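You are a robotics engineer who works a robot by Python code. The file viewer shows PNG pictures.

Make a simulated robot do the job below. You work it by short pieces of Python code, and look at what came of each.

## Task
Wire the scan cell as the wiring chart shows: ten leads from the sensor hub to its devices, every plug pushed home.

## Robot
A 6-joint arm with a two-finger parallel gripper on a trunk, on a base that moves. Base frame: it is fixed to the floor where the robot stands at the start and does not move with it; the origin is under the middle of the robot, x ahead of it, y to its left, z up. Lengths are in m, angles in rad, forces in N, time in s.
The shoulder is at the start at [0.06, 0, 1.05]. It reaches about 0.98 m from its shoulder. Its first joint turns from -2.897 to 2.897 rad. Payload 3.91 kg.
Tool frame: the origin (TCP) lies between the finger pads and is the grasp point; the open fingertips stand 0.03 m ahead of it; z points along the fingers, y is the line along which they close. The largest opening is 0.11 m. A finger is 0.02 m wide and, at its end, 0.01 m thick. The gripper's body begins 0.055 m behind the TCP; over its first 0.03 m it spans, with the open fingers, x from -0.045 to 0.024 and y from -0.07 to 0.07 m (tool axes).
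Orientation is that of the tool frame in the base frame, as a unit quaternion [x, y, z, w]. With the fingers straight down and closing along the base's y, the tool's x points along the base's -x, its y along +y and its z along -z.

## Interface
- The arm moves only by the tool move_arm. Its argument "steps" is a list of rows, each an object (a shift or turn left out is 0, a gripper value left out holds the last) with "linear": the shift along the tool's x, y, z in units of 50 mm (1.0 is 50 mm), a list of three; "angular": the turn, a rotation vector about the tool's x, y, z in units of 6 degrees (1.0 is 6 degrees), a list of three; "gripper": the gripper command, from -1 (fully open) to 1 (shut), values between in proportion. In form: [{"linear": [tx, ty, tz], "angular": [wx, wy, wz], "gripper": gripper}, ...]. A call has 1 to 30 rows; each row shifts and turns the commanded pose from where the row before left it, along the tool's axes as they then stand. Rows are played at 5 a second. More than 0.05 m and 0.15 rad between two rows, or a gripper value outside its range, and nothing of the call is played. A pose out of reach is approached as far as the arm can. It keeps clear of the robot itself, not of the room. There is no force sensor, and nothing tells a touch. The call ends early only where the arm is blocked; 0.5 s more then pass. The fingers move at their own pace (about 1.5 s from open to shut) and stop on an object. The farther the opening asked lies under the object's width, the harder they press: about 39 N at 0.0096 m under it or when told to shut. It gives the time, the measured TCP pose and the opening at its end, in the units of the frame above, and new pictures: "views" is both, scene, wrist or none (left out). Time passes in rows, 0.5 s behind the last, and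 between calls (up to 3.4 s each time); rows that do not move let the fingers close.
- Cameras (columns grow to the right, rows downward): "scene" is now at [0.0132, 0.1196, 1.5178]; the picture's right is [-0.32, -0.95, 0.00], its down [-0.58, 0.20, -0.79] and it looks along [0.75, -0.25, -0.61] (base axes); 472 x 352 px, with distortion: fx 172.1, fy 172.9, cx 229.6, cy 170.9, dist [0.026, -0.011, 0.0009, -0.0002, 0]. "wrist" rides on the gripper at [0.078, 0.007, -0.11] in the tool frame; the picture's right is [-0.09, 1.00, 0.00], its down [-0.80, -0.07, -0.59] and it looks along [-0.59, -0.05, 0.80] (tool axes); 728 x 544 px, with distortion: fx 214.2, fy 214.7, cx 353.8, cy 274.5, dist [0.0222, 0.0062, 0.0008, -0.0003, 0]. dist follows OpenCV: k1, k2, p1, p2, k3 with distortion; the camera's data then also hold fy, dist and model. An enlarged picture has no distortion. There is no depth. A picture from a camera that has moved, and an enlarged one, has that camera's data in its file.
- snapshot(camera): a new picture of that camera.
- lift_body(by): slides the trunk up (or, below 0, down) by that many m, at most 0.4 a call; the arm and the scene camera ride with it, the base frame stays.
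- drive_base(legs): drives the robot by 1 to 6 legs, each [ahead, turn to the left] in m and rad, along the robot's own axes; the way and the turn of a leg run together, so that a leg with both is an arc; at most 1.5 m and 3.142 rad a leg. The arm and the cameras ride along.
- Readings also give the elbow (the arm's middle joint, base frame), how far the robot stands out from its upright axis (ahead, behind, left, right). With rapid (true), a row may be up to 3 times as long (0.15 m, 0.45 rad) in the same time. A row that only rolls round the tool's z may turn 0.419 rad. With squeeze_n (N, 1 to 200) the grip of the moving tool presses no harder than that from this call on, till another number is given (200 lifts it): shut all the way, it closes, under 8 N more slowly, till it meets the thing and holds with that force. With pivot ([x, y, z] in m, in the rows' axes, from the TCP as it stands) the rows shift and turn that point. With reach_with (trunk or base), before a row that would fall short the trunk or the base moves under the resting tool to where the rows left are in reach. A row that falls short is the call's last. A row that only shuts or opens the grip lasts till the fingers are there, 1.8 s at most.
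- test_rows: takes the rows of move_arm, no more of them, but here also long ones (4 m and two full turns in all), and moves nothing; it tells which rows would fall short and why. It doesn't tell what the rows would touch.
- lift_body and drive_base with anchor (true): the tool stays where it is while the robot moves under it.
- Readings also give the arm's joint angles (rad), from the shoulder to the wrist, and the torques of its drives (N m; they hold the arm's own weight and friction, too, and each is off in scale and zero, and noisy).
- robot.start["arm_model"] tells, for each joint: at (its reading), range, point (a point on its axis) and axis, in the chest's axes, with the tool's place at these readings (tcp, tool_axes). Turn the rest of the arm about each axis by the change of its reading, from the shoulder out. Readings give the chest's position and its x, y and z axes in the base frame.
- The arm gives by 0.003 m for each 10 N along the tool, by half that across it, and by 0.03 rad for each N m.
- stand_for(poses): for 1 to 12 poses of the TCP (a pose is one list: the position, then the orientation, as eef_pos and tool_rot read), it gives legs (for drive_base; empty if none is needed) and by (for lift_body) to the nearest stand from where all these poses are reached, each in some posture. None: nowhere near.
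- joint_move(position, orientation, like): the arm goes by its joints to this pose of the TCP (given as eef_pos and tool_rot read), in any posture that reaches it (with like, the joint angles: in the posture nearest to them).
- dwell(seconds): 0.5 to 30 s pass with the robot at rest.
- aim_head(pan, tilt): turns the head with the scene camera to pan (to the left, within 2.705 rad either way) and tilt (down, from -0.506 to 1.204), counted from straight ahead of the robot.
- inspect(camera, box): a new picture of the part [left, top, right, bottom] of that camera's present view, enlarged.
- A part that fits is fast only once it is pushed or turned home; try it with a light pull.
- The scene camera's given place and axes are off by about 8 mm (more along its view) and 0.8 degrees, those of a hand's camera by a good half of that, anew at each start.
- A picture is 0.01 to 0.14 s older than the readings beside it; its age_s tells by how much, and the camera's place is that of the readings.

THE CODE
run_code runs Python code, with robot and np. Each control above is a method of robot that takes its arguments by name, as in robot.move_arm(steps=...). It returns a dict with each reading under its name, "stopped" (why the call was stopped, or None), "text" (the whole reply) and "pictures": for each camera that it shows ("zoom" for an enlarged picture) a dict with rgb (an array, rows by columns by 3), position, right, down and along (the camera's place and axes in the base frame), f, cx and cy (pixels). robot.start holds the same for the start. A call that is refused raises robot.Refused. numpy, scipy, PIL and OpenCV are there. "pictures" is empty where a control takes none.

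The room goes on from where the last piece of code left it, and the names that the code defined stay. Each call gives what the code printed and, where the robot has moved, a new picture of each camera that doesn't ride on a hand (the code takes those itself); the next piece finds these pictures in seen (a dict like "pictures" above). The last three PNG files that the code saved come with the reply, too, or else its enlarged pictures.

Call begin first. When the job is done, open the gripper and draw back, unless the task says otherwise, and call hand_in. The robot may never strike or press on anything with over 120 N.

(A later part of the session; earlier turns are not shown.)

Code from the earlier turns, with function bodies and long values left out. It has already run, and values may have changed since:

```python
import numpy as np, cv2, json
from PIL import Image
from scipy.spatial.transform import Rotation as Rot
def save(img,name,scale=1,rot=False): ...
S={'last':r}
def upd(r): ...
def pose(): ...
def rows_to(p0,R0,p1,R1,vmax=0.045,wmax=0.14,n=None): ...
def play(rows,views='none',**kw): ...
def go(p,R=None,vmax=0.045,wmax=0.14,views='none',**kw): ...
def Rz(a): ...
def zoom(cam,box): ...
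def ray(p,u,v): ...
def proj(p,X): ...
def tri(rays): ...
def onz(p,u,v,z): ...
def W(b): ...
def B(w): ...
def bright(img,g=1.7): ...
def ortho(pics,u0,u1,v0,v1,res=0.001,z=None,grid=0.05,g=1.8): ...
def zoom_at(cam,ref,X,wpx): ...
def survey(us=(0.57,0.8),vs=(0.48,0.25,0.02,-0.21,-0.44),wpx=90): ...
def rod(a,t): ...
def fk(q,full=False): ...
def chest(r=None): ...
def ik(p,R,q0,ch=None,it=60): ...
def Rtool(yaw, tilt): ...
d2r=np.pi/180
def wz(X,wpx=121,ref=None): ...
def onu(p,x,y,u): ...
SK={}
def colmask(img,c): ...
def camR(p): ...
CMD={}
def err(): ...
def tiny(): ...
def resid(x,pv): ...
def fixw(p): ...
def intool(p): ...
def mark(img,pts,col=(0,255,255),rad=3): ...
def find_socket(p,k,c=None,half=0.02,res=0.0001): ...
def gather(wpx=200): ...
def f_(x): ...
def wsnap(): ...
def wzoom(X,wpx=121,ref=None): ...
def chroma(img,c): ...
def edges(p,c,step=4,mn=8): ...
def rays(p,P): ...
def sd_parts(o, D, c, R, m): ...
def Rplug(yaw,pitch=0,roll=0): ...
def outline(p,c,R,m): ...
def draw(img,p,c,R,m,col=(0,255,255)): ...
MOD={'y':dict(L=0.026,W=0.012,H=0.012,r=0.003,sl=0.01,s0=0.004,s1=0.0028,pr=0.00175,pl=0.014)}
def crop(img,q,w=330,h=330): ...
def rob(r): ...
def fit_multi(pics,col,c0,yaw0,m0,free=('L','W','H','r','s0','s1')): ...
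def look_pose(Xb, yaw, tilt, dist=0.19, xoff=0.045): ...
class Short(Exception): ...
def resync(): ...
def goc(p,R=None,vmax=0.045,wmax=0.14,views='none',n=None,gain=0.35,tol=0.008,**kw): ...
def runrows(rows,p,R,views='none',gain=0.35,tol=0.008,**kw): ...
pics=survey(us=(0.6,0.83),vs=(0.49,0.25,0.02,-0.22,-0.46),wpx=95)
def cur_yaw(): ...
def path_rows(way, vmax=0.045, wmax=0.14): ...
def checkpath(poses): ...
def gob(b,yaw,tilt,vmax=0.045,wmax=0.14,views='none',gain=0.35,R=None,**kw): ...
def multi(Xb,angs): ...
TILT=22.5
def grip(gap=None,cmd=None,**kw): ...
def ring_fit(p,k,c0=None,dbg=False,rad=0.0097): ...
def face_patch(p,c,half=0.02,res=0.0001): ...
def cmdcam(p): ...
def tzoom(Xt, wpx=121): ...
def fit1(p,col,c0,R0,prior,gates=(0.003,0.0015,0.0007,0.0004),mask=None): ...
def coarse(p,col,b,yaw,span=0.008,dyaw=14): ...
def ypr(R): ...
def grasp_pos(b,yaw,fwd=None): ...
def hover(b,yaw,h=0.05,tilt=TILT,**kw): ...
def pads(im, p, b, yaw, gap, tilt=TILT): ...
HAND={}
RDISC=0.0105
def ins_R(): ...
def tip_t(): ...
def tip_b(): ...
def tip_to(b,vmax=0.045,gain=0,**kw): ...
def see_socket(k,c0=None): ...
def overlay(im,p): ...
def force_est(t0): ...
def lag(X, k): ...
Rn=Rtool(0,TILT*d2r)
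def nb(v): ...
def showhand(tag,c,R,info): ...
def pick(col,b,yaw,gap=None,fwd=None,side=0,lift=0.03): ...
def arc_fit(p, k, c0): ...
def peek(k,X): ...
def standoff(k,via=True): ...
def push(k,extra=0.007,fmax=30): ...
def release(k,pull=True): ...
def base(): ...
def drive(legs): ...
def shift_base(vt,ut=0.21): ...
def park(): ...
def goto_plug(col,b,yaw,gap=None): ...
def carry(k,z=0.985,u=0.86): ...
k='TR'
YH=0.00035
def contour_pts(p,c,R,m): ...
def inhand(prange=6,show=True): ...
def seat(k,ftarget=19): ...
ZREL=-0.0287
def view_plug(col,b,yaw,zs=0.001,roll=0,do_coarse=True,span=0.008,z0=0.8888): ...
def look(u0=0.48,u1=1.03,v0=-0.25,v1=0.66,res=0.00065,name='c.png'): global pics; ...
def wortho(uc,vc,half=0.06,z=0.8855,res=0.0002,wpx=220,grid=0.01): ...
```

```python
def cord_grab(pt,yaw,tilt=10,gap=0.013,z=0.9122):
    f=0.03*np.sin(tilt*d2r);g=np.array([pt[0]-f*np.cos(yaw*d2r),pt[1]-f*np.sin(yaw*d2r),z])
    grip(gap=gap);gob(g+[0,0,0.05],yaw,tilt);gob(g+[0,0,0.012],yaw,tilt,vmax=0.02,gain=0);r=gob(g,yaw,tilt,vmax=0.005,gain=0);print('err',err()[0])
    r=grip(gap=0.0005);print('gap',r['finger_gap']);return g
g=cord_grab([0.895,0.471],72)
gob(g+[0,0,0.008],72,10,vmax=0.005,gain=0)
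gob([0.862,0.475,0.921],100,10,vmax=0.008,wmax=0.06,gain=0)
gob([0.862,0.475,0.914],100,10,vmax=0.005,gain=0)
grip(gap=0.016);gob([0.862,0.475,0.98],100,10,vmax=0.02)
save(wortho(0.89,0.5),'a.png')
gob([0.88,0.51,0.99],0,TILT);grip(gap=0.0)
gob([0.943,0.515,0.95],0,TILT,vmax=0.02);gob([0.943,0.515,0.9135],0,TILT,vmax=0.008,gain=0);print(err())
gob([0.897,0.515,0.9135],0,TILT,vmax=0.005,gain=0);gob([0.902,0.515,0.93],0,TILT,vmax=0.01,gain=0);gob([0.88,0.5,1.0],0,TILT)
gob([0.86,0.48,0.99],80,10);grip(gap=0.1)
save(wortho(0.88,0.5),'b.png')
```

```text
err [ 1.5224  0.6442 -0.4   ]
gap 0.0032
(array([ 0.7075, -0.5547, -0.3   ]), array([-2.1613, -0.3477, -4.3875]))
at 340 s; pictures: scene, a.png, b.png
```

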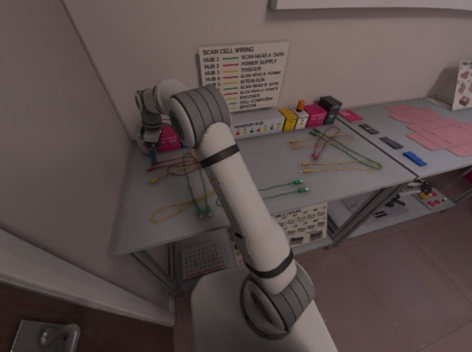

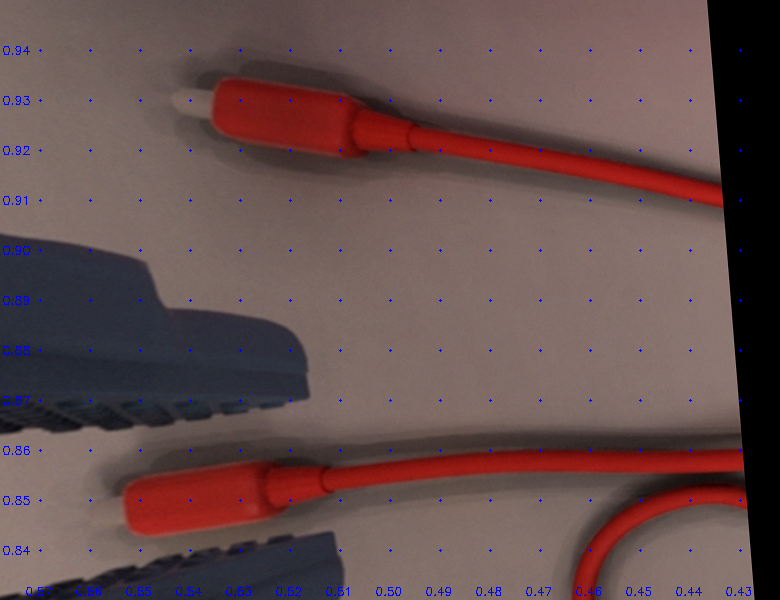

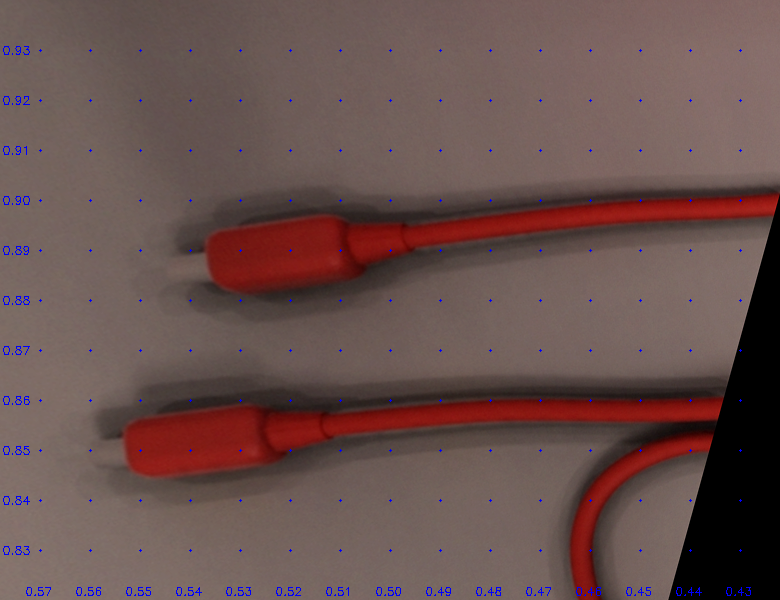

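```python
def pick(col,b,yaw,gap=None,fwd=None,side=0,lift=0.03):
    gap=gap or MOD[col]['W']+0.010;HAND['col']=col
    grip(gap=gap)
    gob(grasp_pos(b,yaw,fwd)+[0,0,0.026],yaw,TILT,vmax=0.03)
    b,a,im,p=view_plug(col,b,yaw,span=0.004);yaw=a[0]
    if S['info']['n']<110: save(im,'a.png',rot=True);raise Short('poor plug fit')
    g=grasp_pos(b,yaw,fwd)+side*np.array([-np.sin(yaw*d2r),np.cos(yaw*d2r),0]);g[2]=0.9105
    r=gob(g+[0,0,0.014],yaw,TILT,gain=0);t0=np.array(r['joint torques'])
    r=gob(g,yaw,TILT,vmax=0.005,gain=0);F=force_est(t0)
    for i in range(2):
        if F[2]>-2: g[2]-=0.001;r=gob(g,yaw,TILT,gain=0);F=force_est(t0)
    print('down: z',g[2],'err',err()[0].round(1),'F',F)
    Rw=Rplug(yaw*d2r,a[1]*d2r,a[2]*d2r);c0=CMD['R'].T@(W(b)-CMD['p']-[0,0,0.001]);R0=CMD['R'].T@Rw
    p=tzoom(c0+R0[:,0]*0.008,121);up=Rn.T@[0,0,1.];m=MOD[col];hh=np.array([m['L'],m['W'],m['H']])/2-m['r']
    def prior(c,R):
        low=c@up-np.sqrt((up@R)**2+1e-4)@hh-m['r']
        return [(low-ZREL)/0.0002,(R[:,1]@up)/0.2,(R[:,0]@up)/0.08]
    cf,Rf,inf=fit1(p,col,c0,R0,lambda c,R:prior(c,R)[1:]);showhand('open free',cf,Rf,inf)
    c,R,info=fit1(p,col,cf,Rf,prior);showhand('open',c,R,info)
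    im=crop(draw(bright(p['rgb'],2.0),p,c,R,MOD[col]),proj(p,c),500,543)
    r=grip(cmd=1.0)
    c[1]=0;HAND.update(c=c,R=Rn.T@Rplug(0,ypr(Rn@R)[1]*d2r))
    r=gob(g+[0,0,lift],yaw,TILT,vmax=0.01,gain=0);print('gap',r['finger_gap'])
    if abs(r['finger_gap']-(MOD[col]['W']-0.0012))>0.0012: print('ODD GAP')
    im2=inhand()
    save(np.hstack([im2,im]),'a.png',rot=True)
def carry(k,via=(),z=0.985,u=0.87):
    cur=B(CMD['p']);y=cur_yaw()/d2r
    gob([min(cur[0],0.90),cur[1],z],y,TILT,vmax=0.02)
    for b_,y_ in via: gob(b_,y_,TILT,vmax=0.025,wmax=0.12)
    gob([u,SK[k][1],z],0,TILT,vmax=0.025,wmax=0.12)
    i1,i2=standoff(k);save(np.hstack([i2,i1]),'c.png',rot=True)
b,yaw=goto_plug('y',[0.775,0.517],113)
pick('y',b,yaw)
k='H3';carry(k,[([0.74,0.35,1.08],45),([0.70,0.15,1.08],0),([0.68,-0.02,0.98],-30),([0.8,0.0,0.97],0)])
```

```text
plug y [0.7762 0.5147 0.888 ] ypr [115.1  -2.2  -0.5] n 268 269 med 0.026
plug y [0.7766 0.5157 0.8881] ypr [115.3  -1.3  -0.2] n 265 265 med 0.028
down: z 0.9105 err [0.  0.8 1.1] F [-1. -0. -2.]
open free front [ 25.2   0.6 -24.6] ypr [ 0.3 -0.1  1.2] n 226 234 med 0.042
open front [ 22.7   0.5 -23. ] ypr [ 0.1 -2.6  1.6] n 204 239 med 0.080
gap 0.0108
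in hand front [ 22.8   0.6 -22.9] pitch -3.1 score 0.79 moved 0.3
in hand front [ 22.8   0.5 -22.7] pitch -1.9 score 0.88 moved -0.1
H3 u ring/read/eef (mm) [-0.9  1.2  1.4] n 73 X-SK [ 0.03  0.9  -0.27]
at 363 s; pictures: scene, a.png, c.png
```

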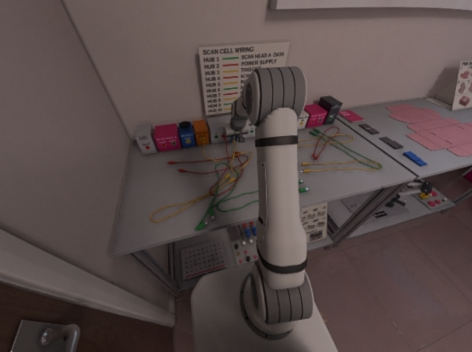

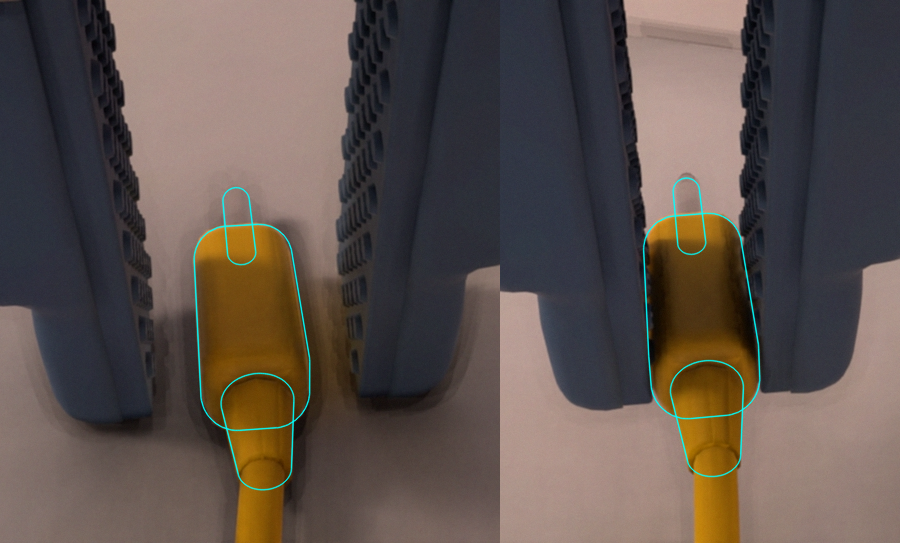

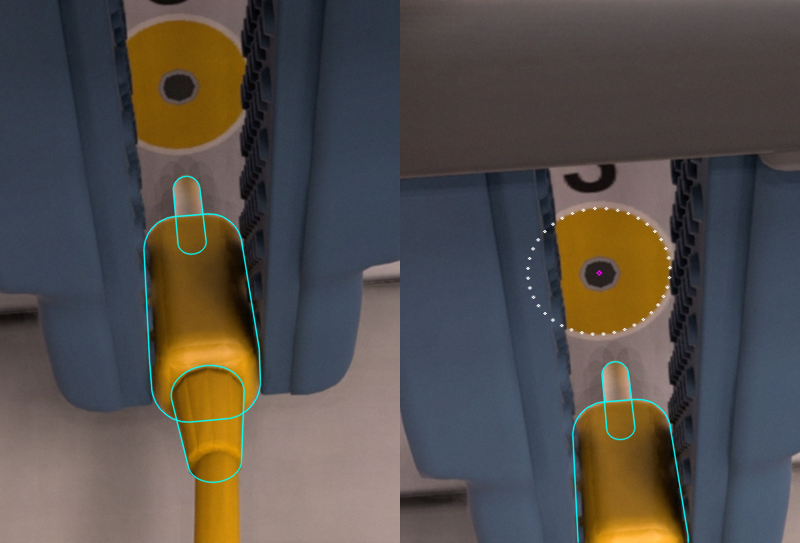

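```python
for c_ in MOD:
    for k_ in ('L','W','H','r','sl','s0','s1'): MOD[c_][k_]*=0.983
HAND['R']=Rn.T@Rplug(0,0);HAND['c']=Rn.T@W([0.0088,YH,-0.0227])
im=inhand();save(im,'a.png',rot=True)
tip_to(SK[k]+[-0.022,0,-0.003]);S['X'],im1,p=see_socket(k)
ok=push(k);print(ok)
```

```text
in hand front [ 23.    0.5 -22.8] pitch -1.0 score 0.93 moved 0.2
H3 u ring/read/eef (mm) [-0.8  0.3  1. ] n 65 X-SK [-0.21 -0.41  0.17]
 gap 0.009 shift [ 0.    1.74 -0.87] 43
 gap 0.004 shift [ 0.    0.26 -0.54] 44
 gap 0.003 shift [ 0.   -0.38  0.04] 43
 d 3 err [-1.4 -2.   1.8] F [ 3.  1. -0.] body gap 10.5 n 37
 d 7 err [-1.1 -1.1  2. ] F [ 4.  2. -1.] body gap 7.2 n 37
 d 16 err [-4.3 -1.4  3.5] F [10.  1.  0.] body gap 0.6 n 32
 d 19 err [-5.8 -2.1  3.3] F [14.  1.  1.] body gap -0.5 n 32
 d 21 err [-7.7 -2.2  3.4] F [19.  1.  1.] body gap -0.8 n 31
True
at 371 s; pictures: scene, a.png, b.png
```

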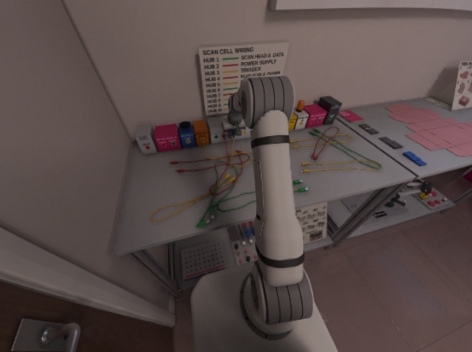

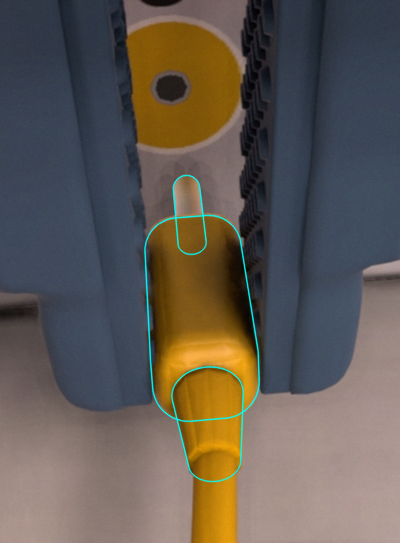

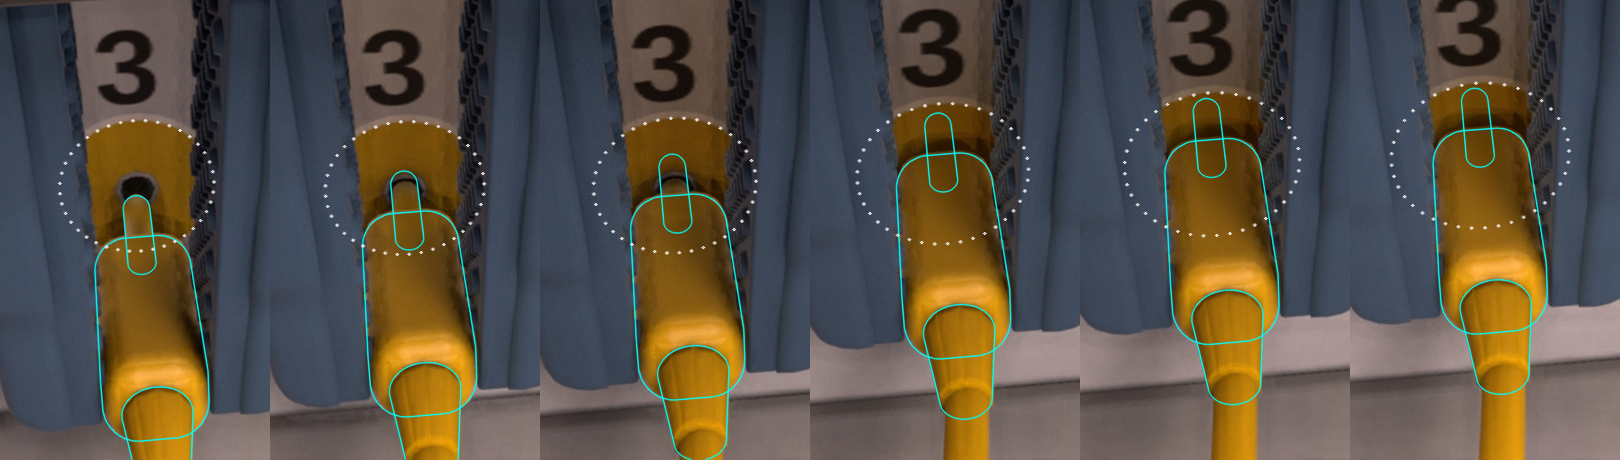

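```python
save(release(k),'a.png',rot=True)
park();look()
```

```text
pull F [1. 2. 1.] body gap 0.3
 seated front in hand [ 22.6  -0.4 -22.9] n 82 believed [ 23.    0.5 -22.8]
at 381 s; pictures: scene, a.png, c.png
```

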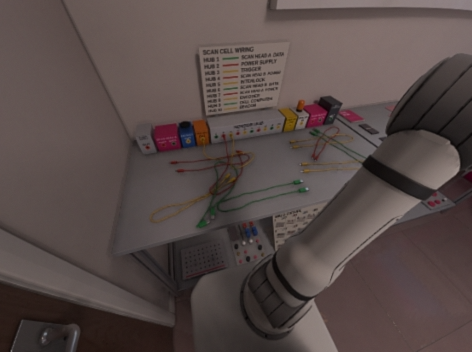

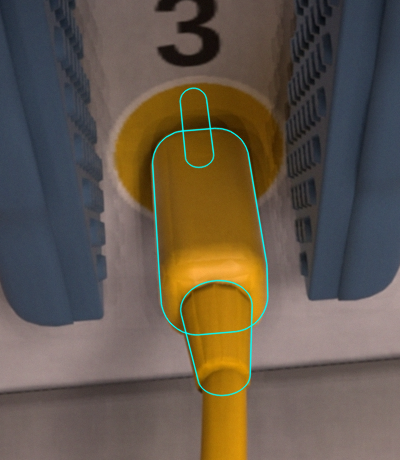

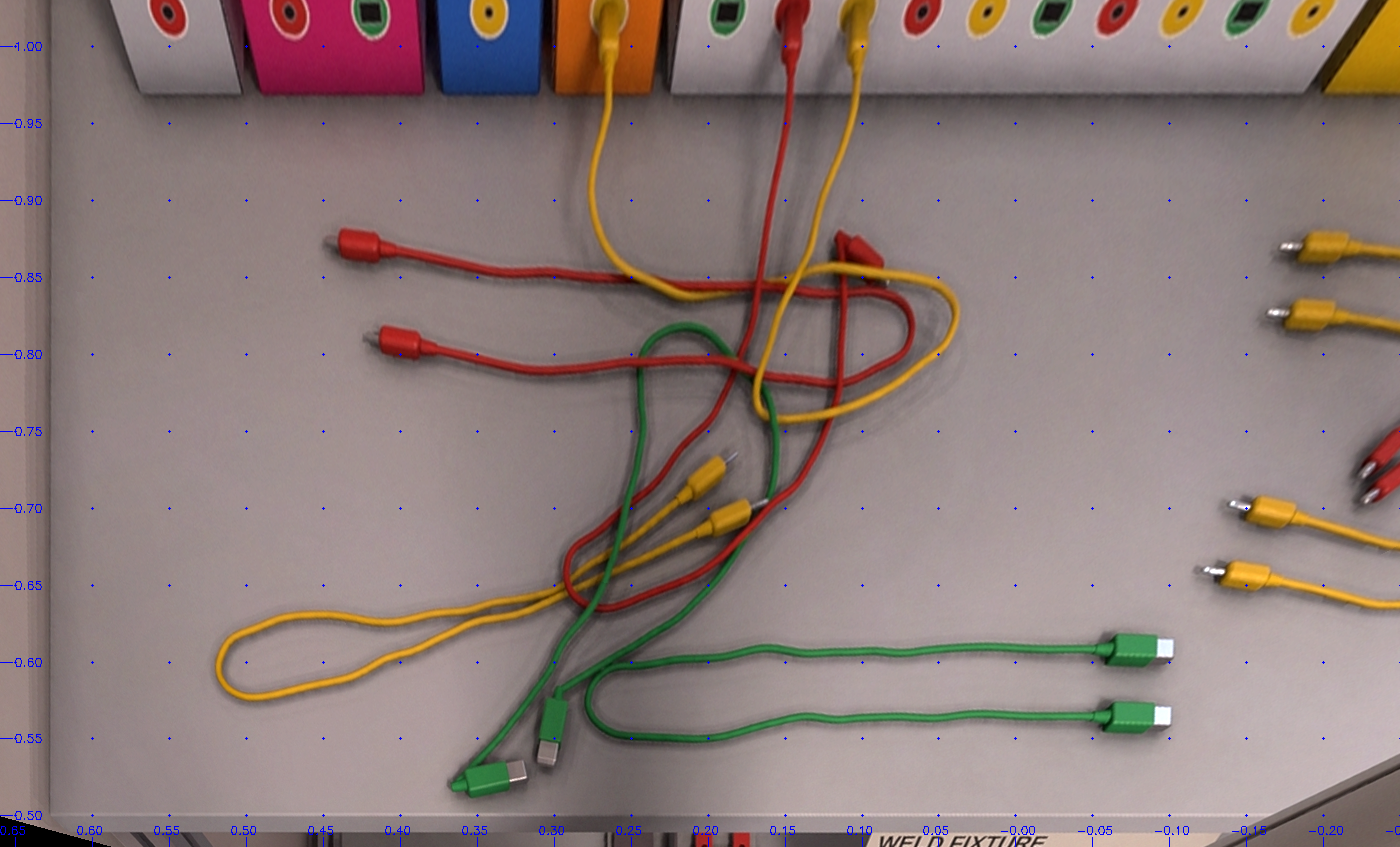

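```python
def standoff(k):
    tip_to(SK[k]+[-0.028,0,0.025],gain=0.35)
    tip_to(SK[k]+[-0.022,0,-0.003],gain=0.35,vmax=0.02)
    im=inhand()
    tip_to(SK[k]+[-0.022,0,-0.003])
    X,im1,p=see_socket(k)
    if X is None: save(im1,'a.png',rot=True);raise Short('no ring')
    S['X']=X;return im,crop(overlay(im1,p),proj(p,W(X))-[0,100],400,543)
def release(k,pull=True):
    X=S['X'];d0=S['d']-S['F'][0]/2700
    if pull:
        tip_to(X+[d0-0.0022,0,0],vmax=0.003,tol=0.02);Xa,n,gap,im=peek(k,X);print(' pull F',force_est(S['t0']),'body gap',None if gap is None else round(gap*1000,1))
        tip_to(X+[d0+0.004,0,0],vmax=0.003,tol=0.02)
    tip_to(X+[d0+0.0005,0,0],vmax=0.003,tol=0.02)
    grip(gap=MOD[HAND['col']]['W']+0.010)
    p=cmdcam(wzoom(W(X+[-0.014,0,0]),121));f=ring_fit(p,k,X,rad=RDISC)
    im=bright(p['rgb'],2.0)
    if f:
        o=B(p['position']);Xs=o+(f['X']-o)*RDISC/f['rad'];im=draw(im,p,W(Xs+[-0.0138,0,0]),Rplug(0),MOD[HAND['col']])
        print(' seated front in hand',(nb(CMD['R'].T@(W(Xs)-CMD['p']))*1000).round(1),'n',f['n'],'believed',(nb(HAND['c']+0.014*HAND['R'][:,0])*1000).round(1))
    R_,t=ins_R();gob(B(CMD['p'])+[-0.004,0,0.03],0,t,vmax=0.01,gain=0,tol=0.012);gob(B(CMD['p'])+[-0.03,0,0.03],0,TILT)
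    return crop(im,proj(p,W(X+[-0.014,0,0])),400,460)
def finish(k):
    ok=push(k)
    if not ok: print('PUSH STOPPED');return False
    if S['F'][0]<17 or S['gap'] is None or S['gap']>0.0003: seat(k)
    if S['gap'] is None or S['gap']>0.0005 or S['F'][0]<15: print('NOT SURE HOME');return False
    im=release(k);pb=np.array(Image.open('b.png'));save(np.hstack([pb[:,-1350:],im[::-1,::-1]]),'b.png');DONE.append(k);return True
DONE=['H2','TR','H3']
b,yaw=goto_plug('r',[0.871,0.427],85)
pick('r',b,yaw)
k='AP';carry(k,z=0.965,u=0.89)
```

```text
plug r [0.8709 0.4272 0.8884] ypr [82.1 -0.6 -0.3] n 263 263 med 0.021
plug r [0.8701 0.4277 0.8897] ypr [82.2  0.1 -0.6] n 267 267 med 0.036
down: z 0.9105 err [ 2.1 -0.5  1.8] F [-0.  1. -2.]
open free front [ 27.9  -0.4 -24.2] ypr [ 0.   2.3 -0. ] n 254 265 med 0.051
open front [ 25.8  -0.3 -22.9] ypr [ 0.  -0.3  0.9] n 217 256 med 0.064
gap 0.0108
in hand front [ 25.6   0.5 -23. ] pitch 0.2 score 0.87 moved -0.2
in hand front [ 25.6   0.5 -23.2] pitch -0.5 score 0.88 moved -0.1
AP u ring/read/eef (mm) [-1.  -0.2 -0.7] n 66 X-SK [-0.64  0.08  1.3 ]
at 400 s; pictures: scene, a.png, c.png
```

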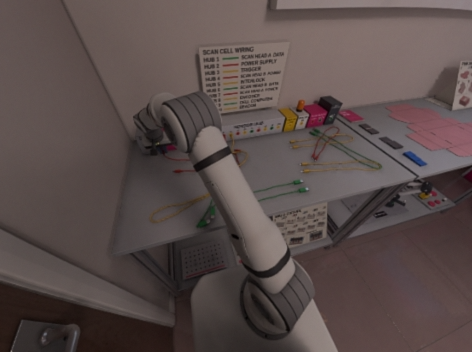

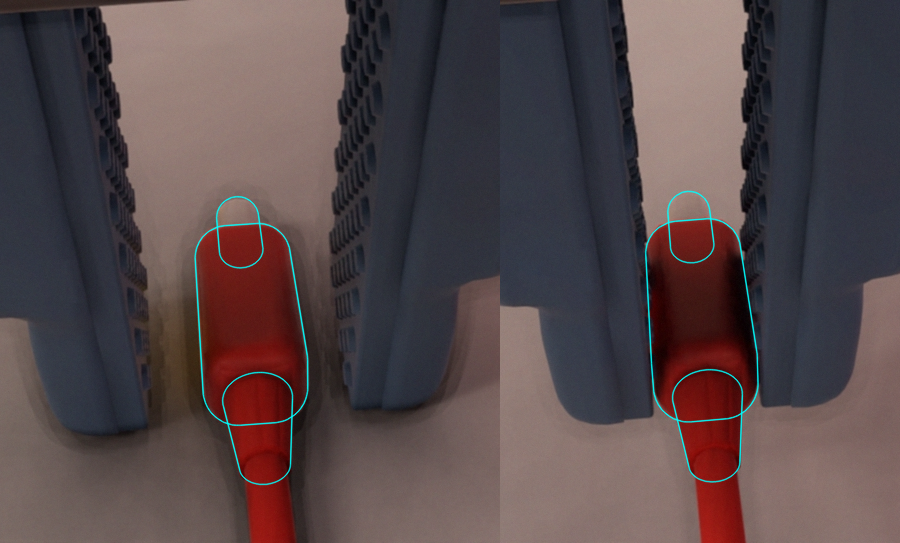

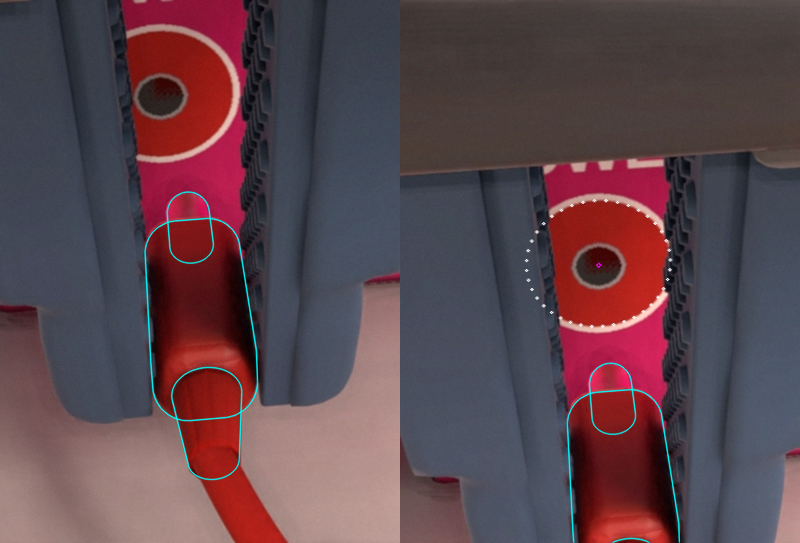

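```python
if finish(k):
    b,yaw=goto_plug('r',[0.808,0.40],80)
```

```text
gap 0.009 shift [ 0.   -0.04  0.61] 44
 gap 0.004 shift [ 0.    0.21 -0.3 ] 42
 d 3 err [-0.9  0.1  0.5] F [ 4.  1. -1.] body gap 7.2 n 39
 d 7 err [-2.1 -0.9 -0.7] F [9. 2. 1.] body gap 5.2 n 37
 d 12 err [-1.8  0.3  0.5] F [10.  1.  1.] body gap -0.0 n 37
 d 15 err [-4.6  0.3  0.6] F [18.  1.  1.] body gap -0.5 n 34
 d 17 err [-6.5  0.4  0.7] F [26.  2. -0.] body gap -0.8 n 35
 pull F [-8. -1. -1.] body gap 1.1
 seated front in hand [ 26.6  -0.3 -23.6] n 95 believed [ 25.6   0.5 -23.2]
plug r [0.8079 0.413  0.8885] ypr [78.6 -0.1 -0.3] n 239 239 med 0.025
at 413 s; pictures: scene, b.png, a.png
```

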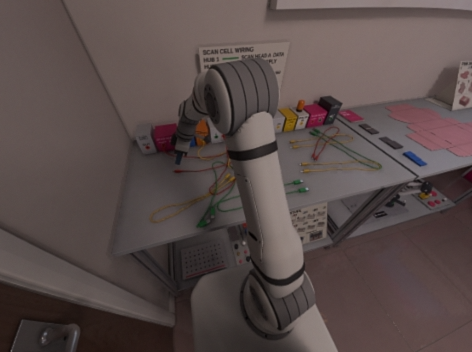

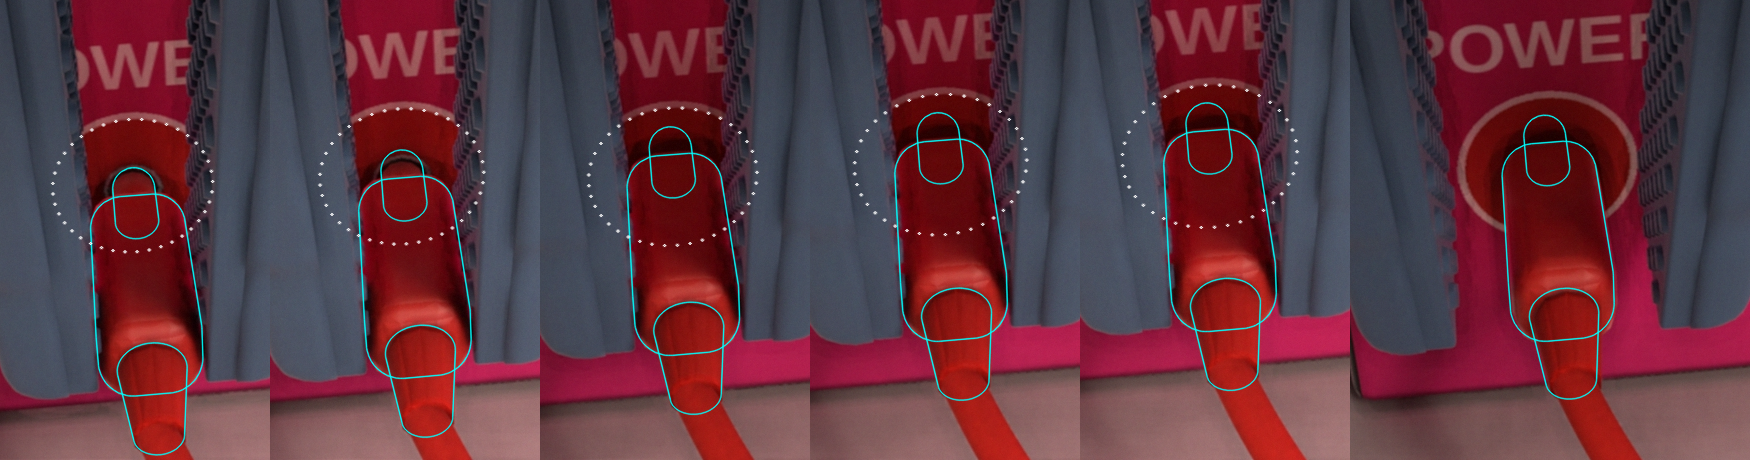

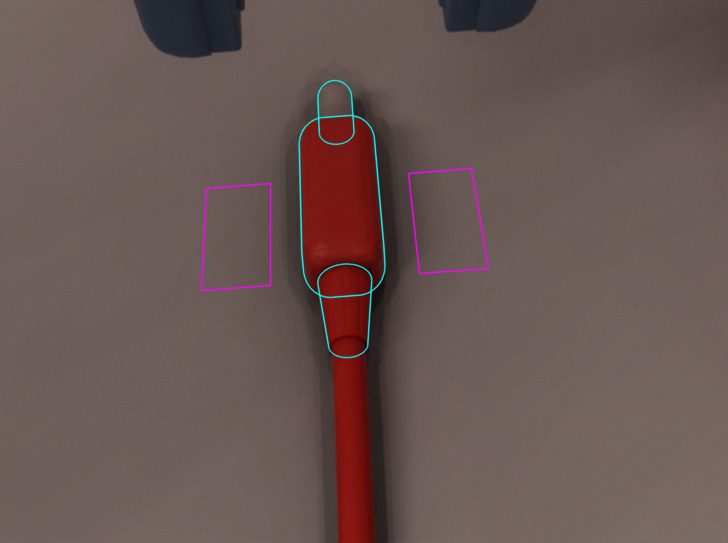

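```python
def release(k,pull=True):
    X=S['X'];d0=S['d']-S['F'][0]/3000
    if pull:
        tip_to(X+[d0-0.002,0,0],vmax=0.003,tol=0.02);Xa,n,gap,im=peek(k,X);print(' pull F',force_est(S['t0']),'body gap',None if gap is None else round(gap*1000,1))
        tip_to(X+[d0+0.006,0,0],vmax=0.003,tol=0.02)
    tip_to(X+[d0+0.0005,0,0],vmax=0.003,tol=0.02)
    grip(gap=MOD[HAND['col']]['W']+0.010)
    p=cmdcam(wzoom(W(X+[-0.014,0,0]),121));f=ring_fit(p,k,X,rad=RDISC)
    im=bright(p['rgb'],2.0)
    if f:
        o=B(p['position']);Xs=o+(f['X']-o)*RDISC/f['rad'];im=draw(im,p,W(Xs+[-0.0138,0,0]),Rplug(0),MOD[HAND['col']])
        print(' seated front in hand',(nb(CMD['R'].T@(W(Xs)-CMD['p']))*1000).round(1),'n',f['n'],'believed',(nb(HAND['c']+0.014*HAND['R'][:,0])*1000).round(1))
    R_,t=ins_R();gob(B(CMD['p'])+[-0.004,0,0.03],0,t,vmax=0.01,gain=0,tol=0.012);gob(B(CMD['p'])+[-0.03,0,0.03],0,TILT)
    return crop(im,proj(p,W(X+[-0.014,0,0])),400,460)
pick('r',b,yaw)
k='H7';carry(k,[([0.77,0.25,0.99],40),([0.76,0.05,0.99],0),([0.80,-0.04,0.98],0)],z=0.97,u=0.88)
```

```text
plug r [0.8077 0.4142 0.888 ] ypr [78.6  0.  -0.3] n 262 262 med 0.031
down: z 0.9105 err [1.9 0.5 2. ] F [ 0.  0. -3.]
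open free front [ 27.1   1.1 -24.3] ypr [0.2 2.4 0.7] n 265 267 med 0.039
open front [ 24.9   1.1 -23. ] ypr [ 0.  -0.3 -0.4] n 241 261 med 0.081
gap 0.0108
in hand front [ 24.9   0.5 -23. ] pitch -0.5 score 0.88 moved 0.1
in hand front [ 24.6   0.5 -22.8] pitch 1.7 score 1.00 moved -0.5
H7 u ring/read/eef (mm) [-0.5  0.6  0.6] n 65 X-SK [-0.03  0.01  0.32]
at 428 s; pictures: scene, a.png, c.png
```

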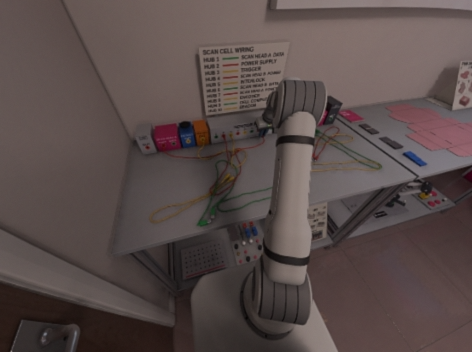

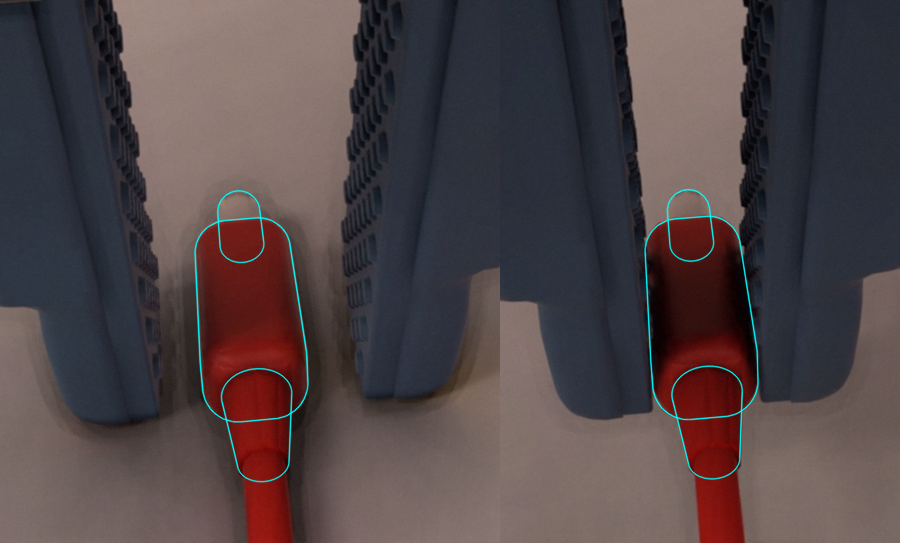

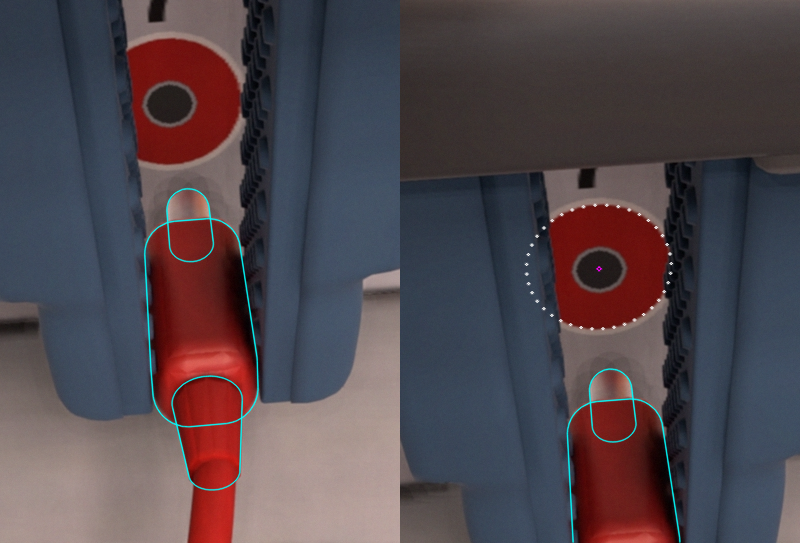

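```python
if finish(k):
    park();look()
```

```text
gap 0.009 shift [0.   0.19 0.04] 44
 gap 0.004 shift [ 0.   -0.66  1.18] 43
 gap 0.003 shift [ 0.    0.75 -0.87] 40
 d 3 err [-1.1  0.2  1.8] F [3. 2. 1.] body gap 7.5 n 38
 d 7 err [-3.4  0.1  1.6] F [7. 1. 1.] body gap 5.3 n 36
 d 12 err [-4.6 -1.   2.1] F [10.  2. -1.] body gap 0.6 n 35
 d 15 err [-6.1 -1.   3. ] F [15.  1.  1.] body gap -0.7 n 33
 d 17 err [-8.  -1.   3.1] F [18.  1.  1.] body gap -0.9 n 31
 pull F [-1.  2. -1.] body gap 0.2
 seated front in hand [ 24.8   0.6 -22.3] n 85 believed [ 24.6   0.5 -22.8]
at 443 s; pictures: scene, b.png, c.png
```

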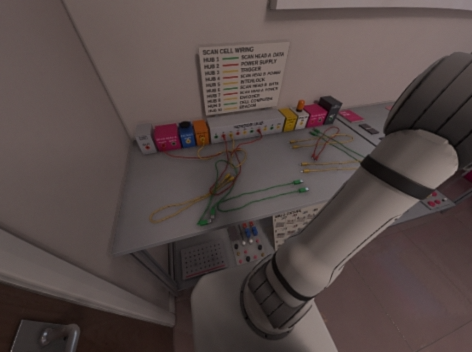

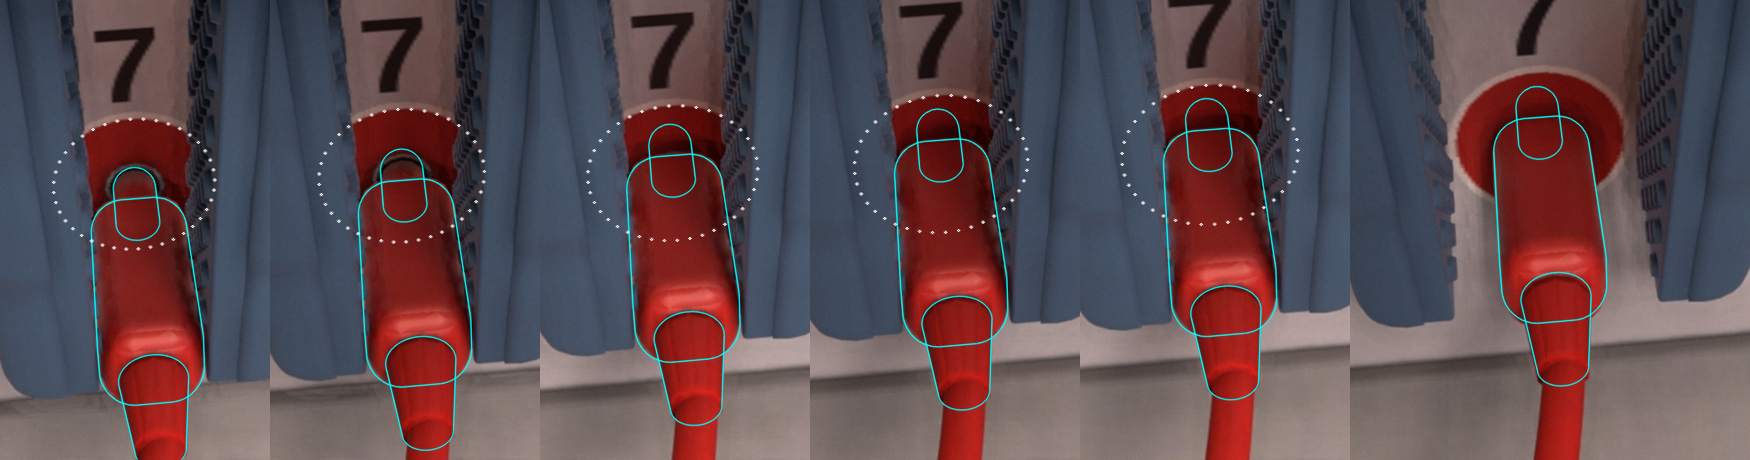

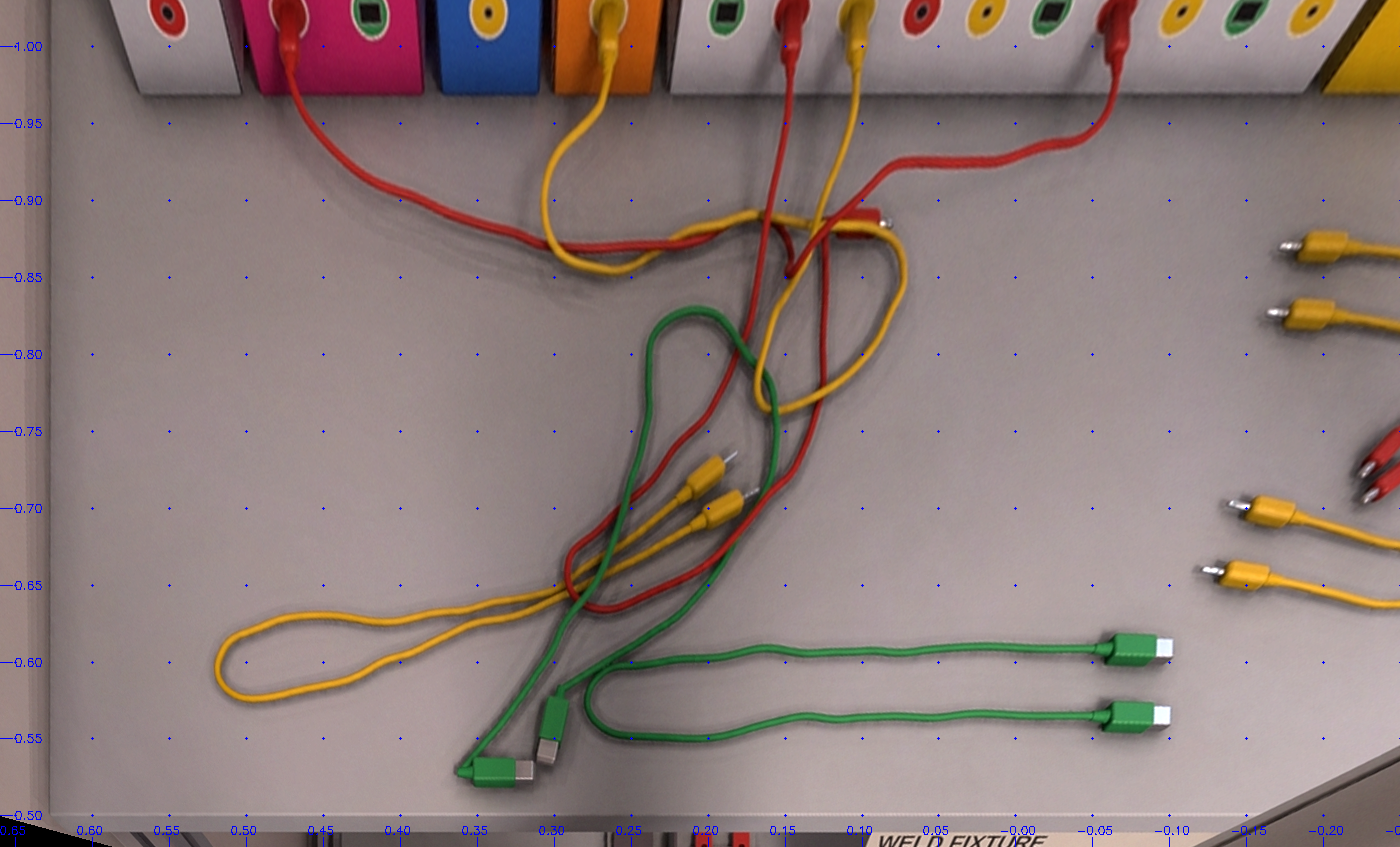

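```python
gob([0.62,0.15,1.08],0,10)
b,yaw=goto_plug('g',[0.528,0.339],-90,gap=0.023)
print(S['last']['joint angles'])
p=cmdcam(wzoom(W(b),150));im=bright(p['rgb'],1.8).copy()
FWD=0.001;im=pads(im,p,b,yaw,0.023);FWD=0.0115
save(im,'a.png',rot=True)
```

```text
plug g [0.5244 0.3425 0.8886] ypr [-91.   -2.8   0.1] n 265 267 med 0.019
[-0.74, 0.035, 0.0, 2.293, -0.328, 1.101, 2.484]
at 451 s; pictures: scene, a.png
```

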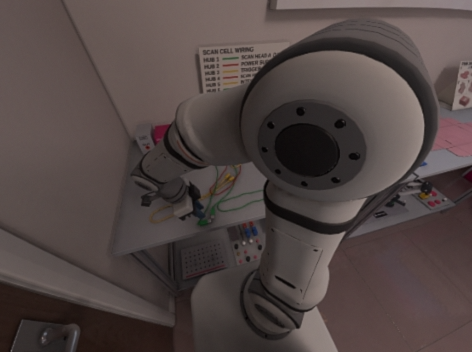

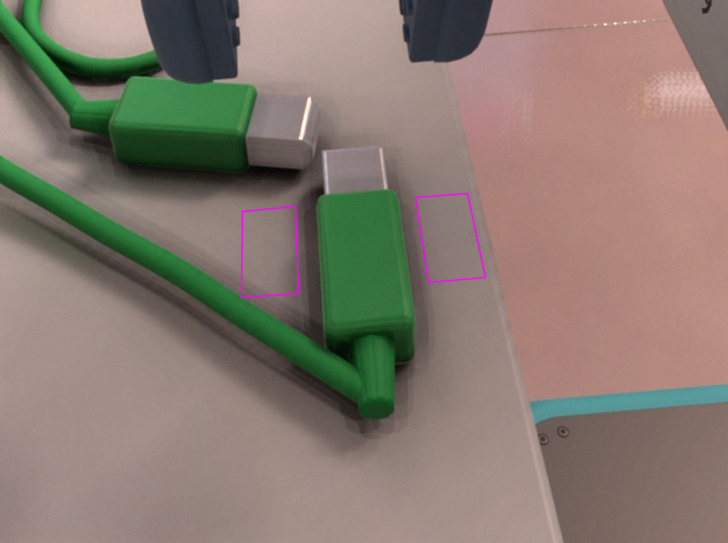

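```python
def move_plug(col,b,yaw,way,fwd=None,gap=None,side=0):
    gap=gap or MOD[col]['W']+0.009;grip(gap=gap)
    g=grasp_pos(b,yaw,fwd)+side*np.array([-np.sin(yaw*d2r),np.cos(yaw*d2r),0]);g[2]=0.912
    gob(g+[0,0,0.02],yaw,TILT,vmax=0.02,gain=0);r=gob(g,yaw,TILT,vmax=0.005,gain=0);print('err',err()[0])
    r=grip(cmd=1.0);print('gap',r['finger_gap'])
    gob(g+[0,0,0.025],yaw,TILT,vmax=0.01,gain=0)
    for p_,y_ in way: gob(p_,y_,TILT,vmax=0.015,wmax=0.1)
    e=np.array(way[-1][0]);y_=way[-1][1];e[2]=0.9125
    gob(e,y_,TILT,vmax=0.006,gain=0);grip(gap=MOD[col]['W']+0.012);gob(e+[0,0,0.06],y_,TILT,vmax=0.015)
    f=FWD if fwd is None else fwd
    return np.array([e[0]+f*np.cos(y_*d2r),e[1]+f*np.sin(y_*d2r)]),y_
b,yaw=move_plug('g',b,yaw,[([0.60,0.39,0.96],-40),([0.72,0.43,0.95],10),([0.78,0.44,0.93],20)],fwd=0.002,gap=0.023)
b,a,im,p=view_plug('g',b,yaw);yaw=a[0]
save(pads(im,p,b,yaw,0.025),'a.png',rot=True)
```

```text
err [-2.0016 -1.6003 -1.1   ]
gap 0.0139
plug g [0.7778 0.4445 0.8878] ypr [ 5.9 -1.4  1.8] n 326 331 med 0.026
at 464 s; pictures: scene, a.png
```

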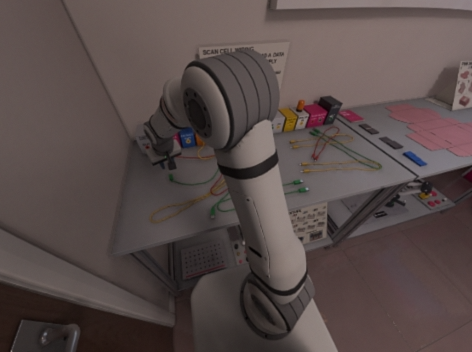

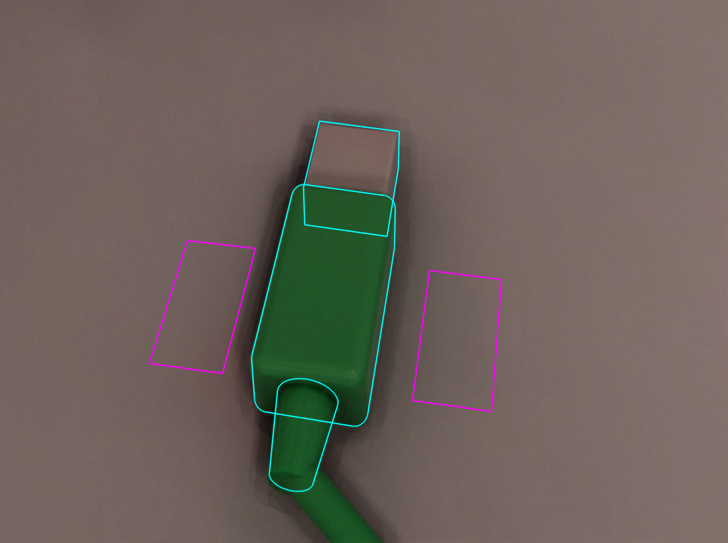

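```python
MOD['g'].update(pw=0.0118,ph=0.0076,pl=0.0118)
pick('g',b,yaw)
k='AD';carry(k,z=0.96,u=0.87)
```

```text
plug g [0.7778 0.4452 0.8891] ypr [ 5.4 -0.8 -0.1] n 309 311 med 0.023
down: z 0.9105 err [-0.8 -1.4  0.7] F [-0.  0. -3.]
open free front [ 28.6   0.4 -25.3] ypr [0.2 1.5 0.6] n 258 301 med 0.073
open front [ 25.    0.7 -23.1] ypr [ 0.1 -2.   0.1] n 169 242 med 0.075
gap 0.0137
in hand front [ 25.1   0.5 -22.8] pitch -1.3 score 0.72 moved 0.1
in hand front [ 25.    0.5 -22.8] pitch -1.0 score 0.96 moved -0.1
AD u ring/read/eef (mm) [-0.2  1.   1.4] n 97 X-SK [0.31 0.03 0.62]
at 473 s; pictures: scene, a.png, c.png
```

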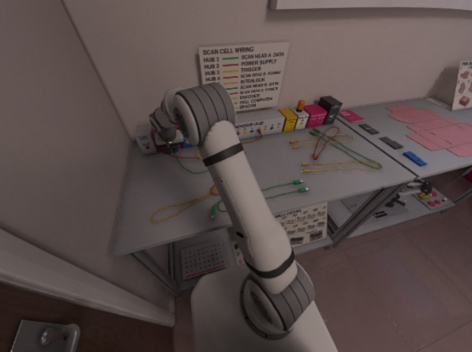

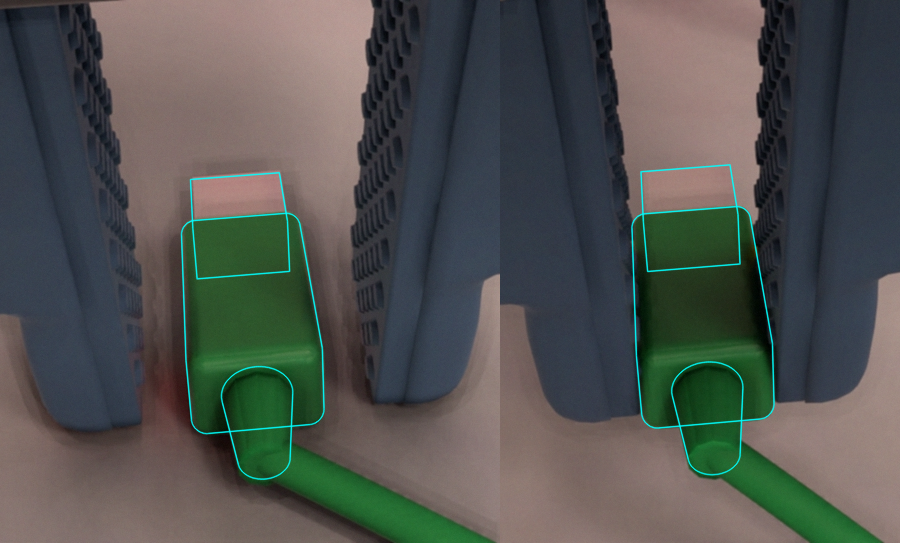

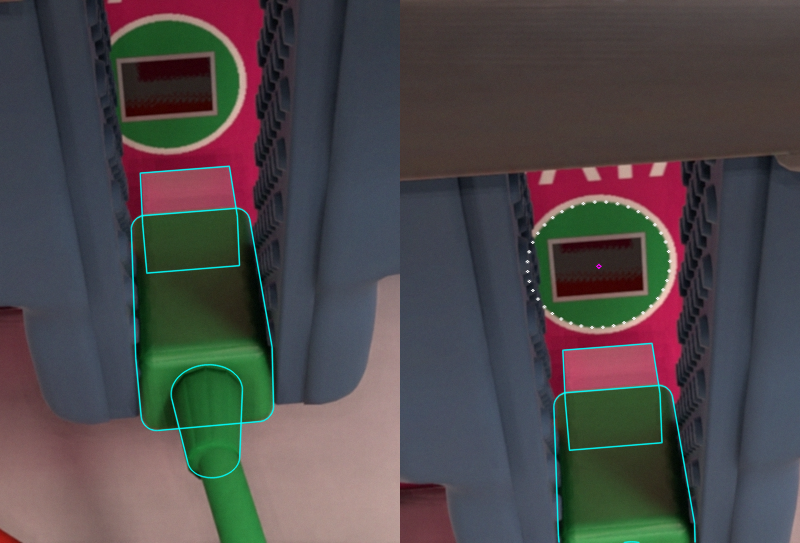

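```python
ok=finish(k);print(ok)
```

```text
gap 0.009 shift [ 0.   -0.07  0.32] 57
 gap 0.004 shift [ 0.   -0.07  0.43] 55
 gap 0.003 shift [0.   0.11 0.01] 54
 d 3 err [-1.6 -0.9 -0.7] F [ 3. -2.  0.] body gap 9.3 n 53
 d 7 err [-3.  -0.3 -0.2] F [ 5. -2.  2.] body gap 6.0 n 51
 d 14 err [-4.8 -0.4  0.9] F [ 9. -2.  1.] body gap 0.6 n 45
 d 17 err [-5.7 -0.4  0.1] F [15. -2.  2.] body gap -0.7 n 44
 d 19 err [-7.5 -0.4  0.3] F [20. -0.  3.] body gap -1.1 n 38
 pull F [-2. -2.  3.] body gap 0.3
 seated front in hand [ 23.7   1.2 -24.1] n 81 believed [ 25.    0.5 -22.8]
True
at 485 s; pictures: scene, b.png
```

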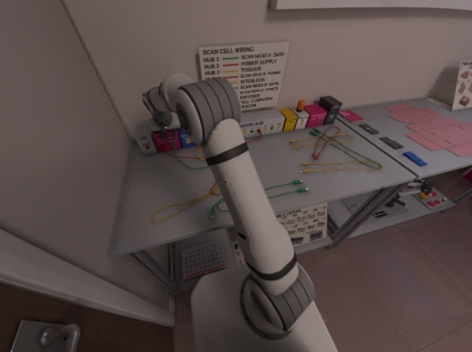

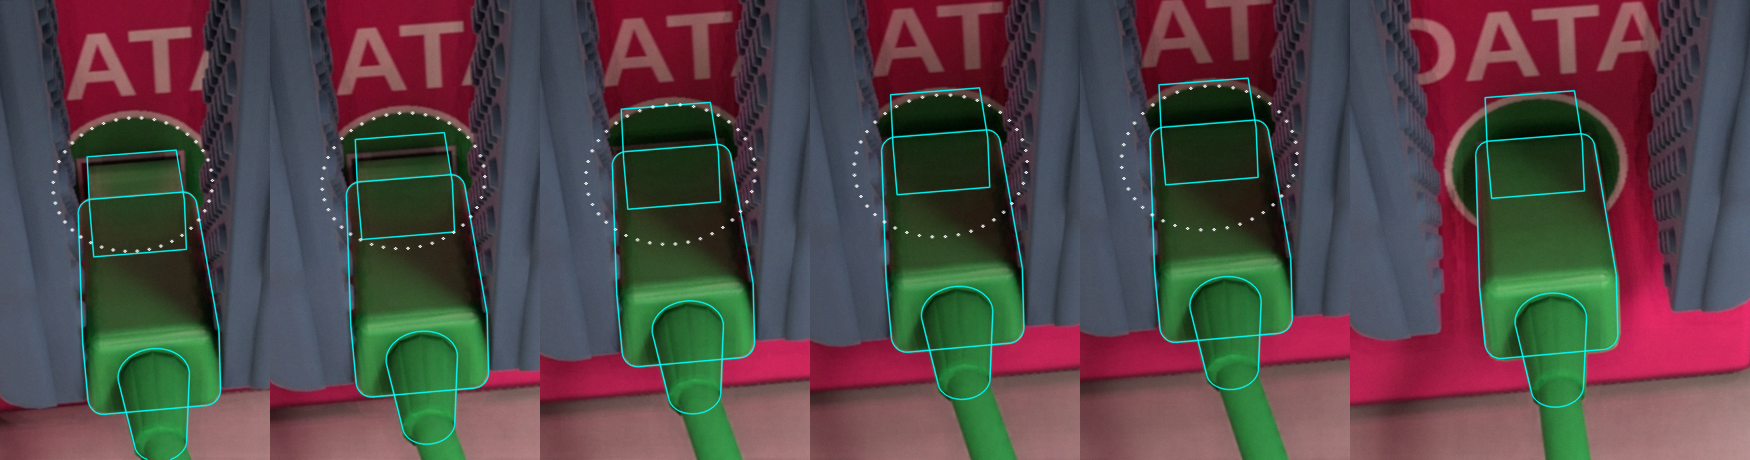

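```python
park();look(v0=-0.12,res=0.00055)
```

```text
at 491 s; pictures: scene, c.png
```

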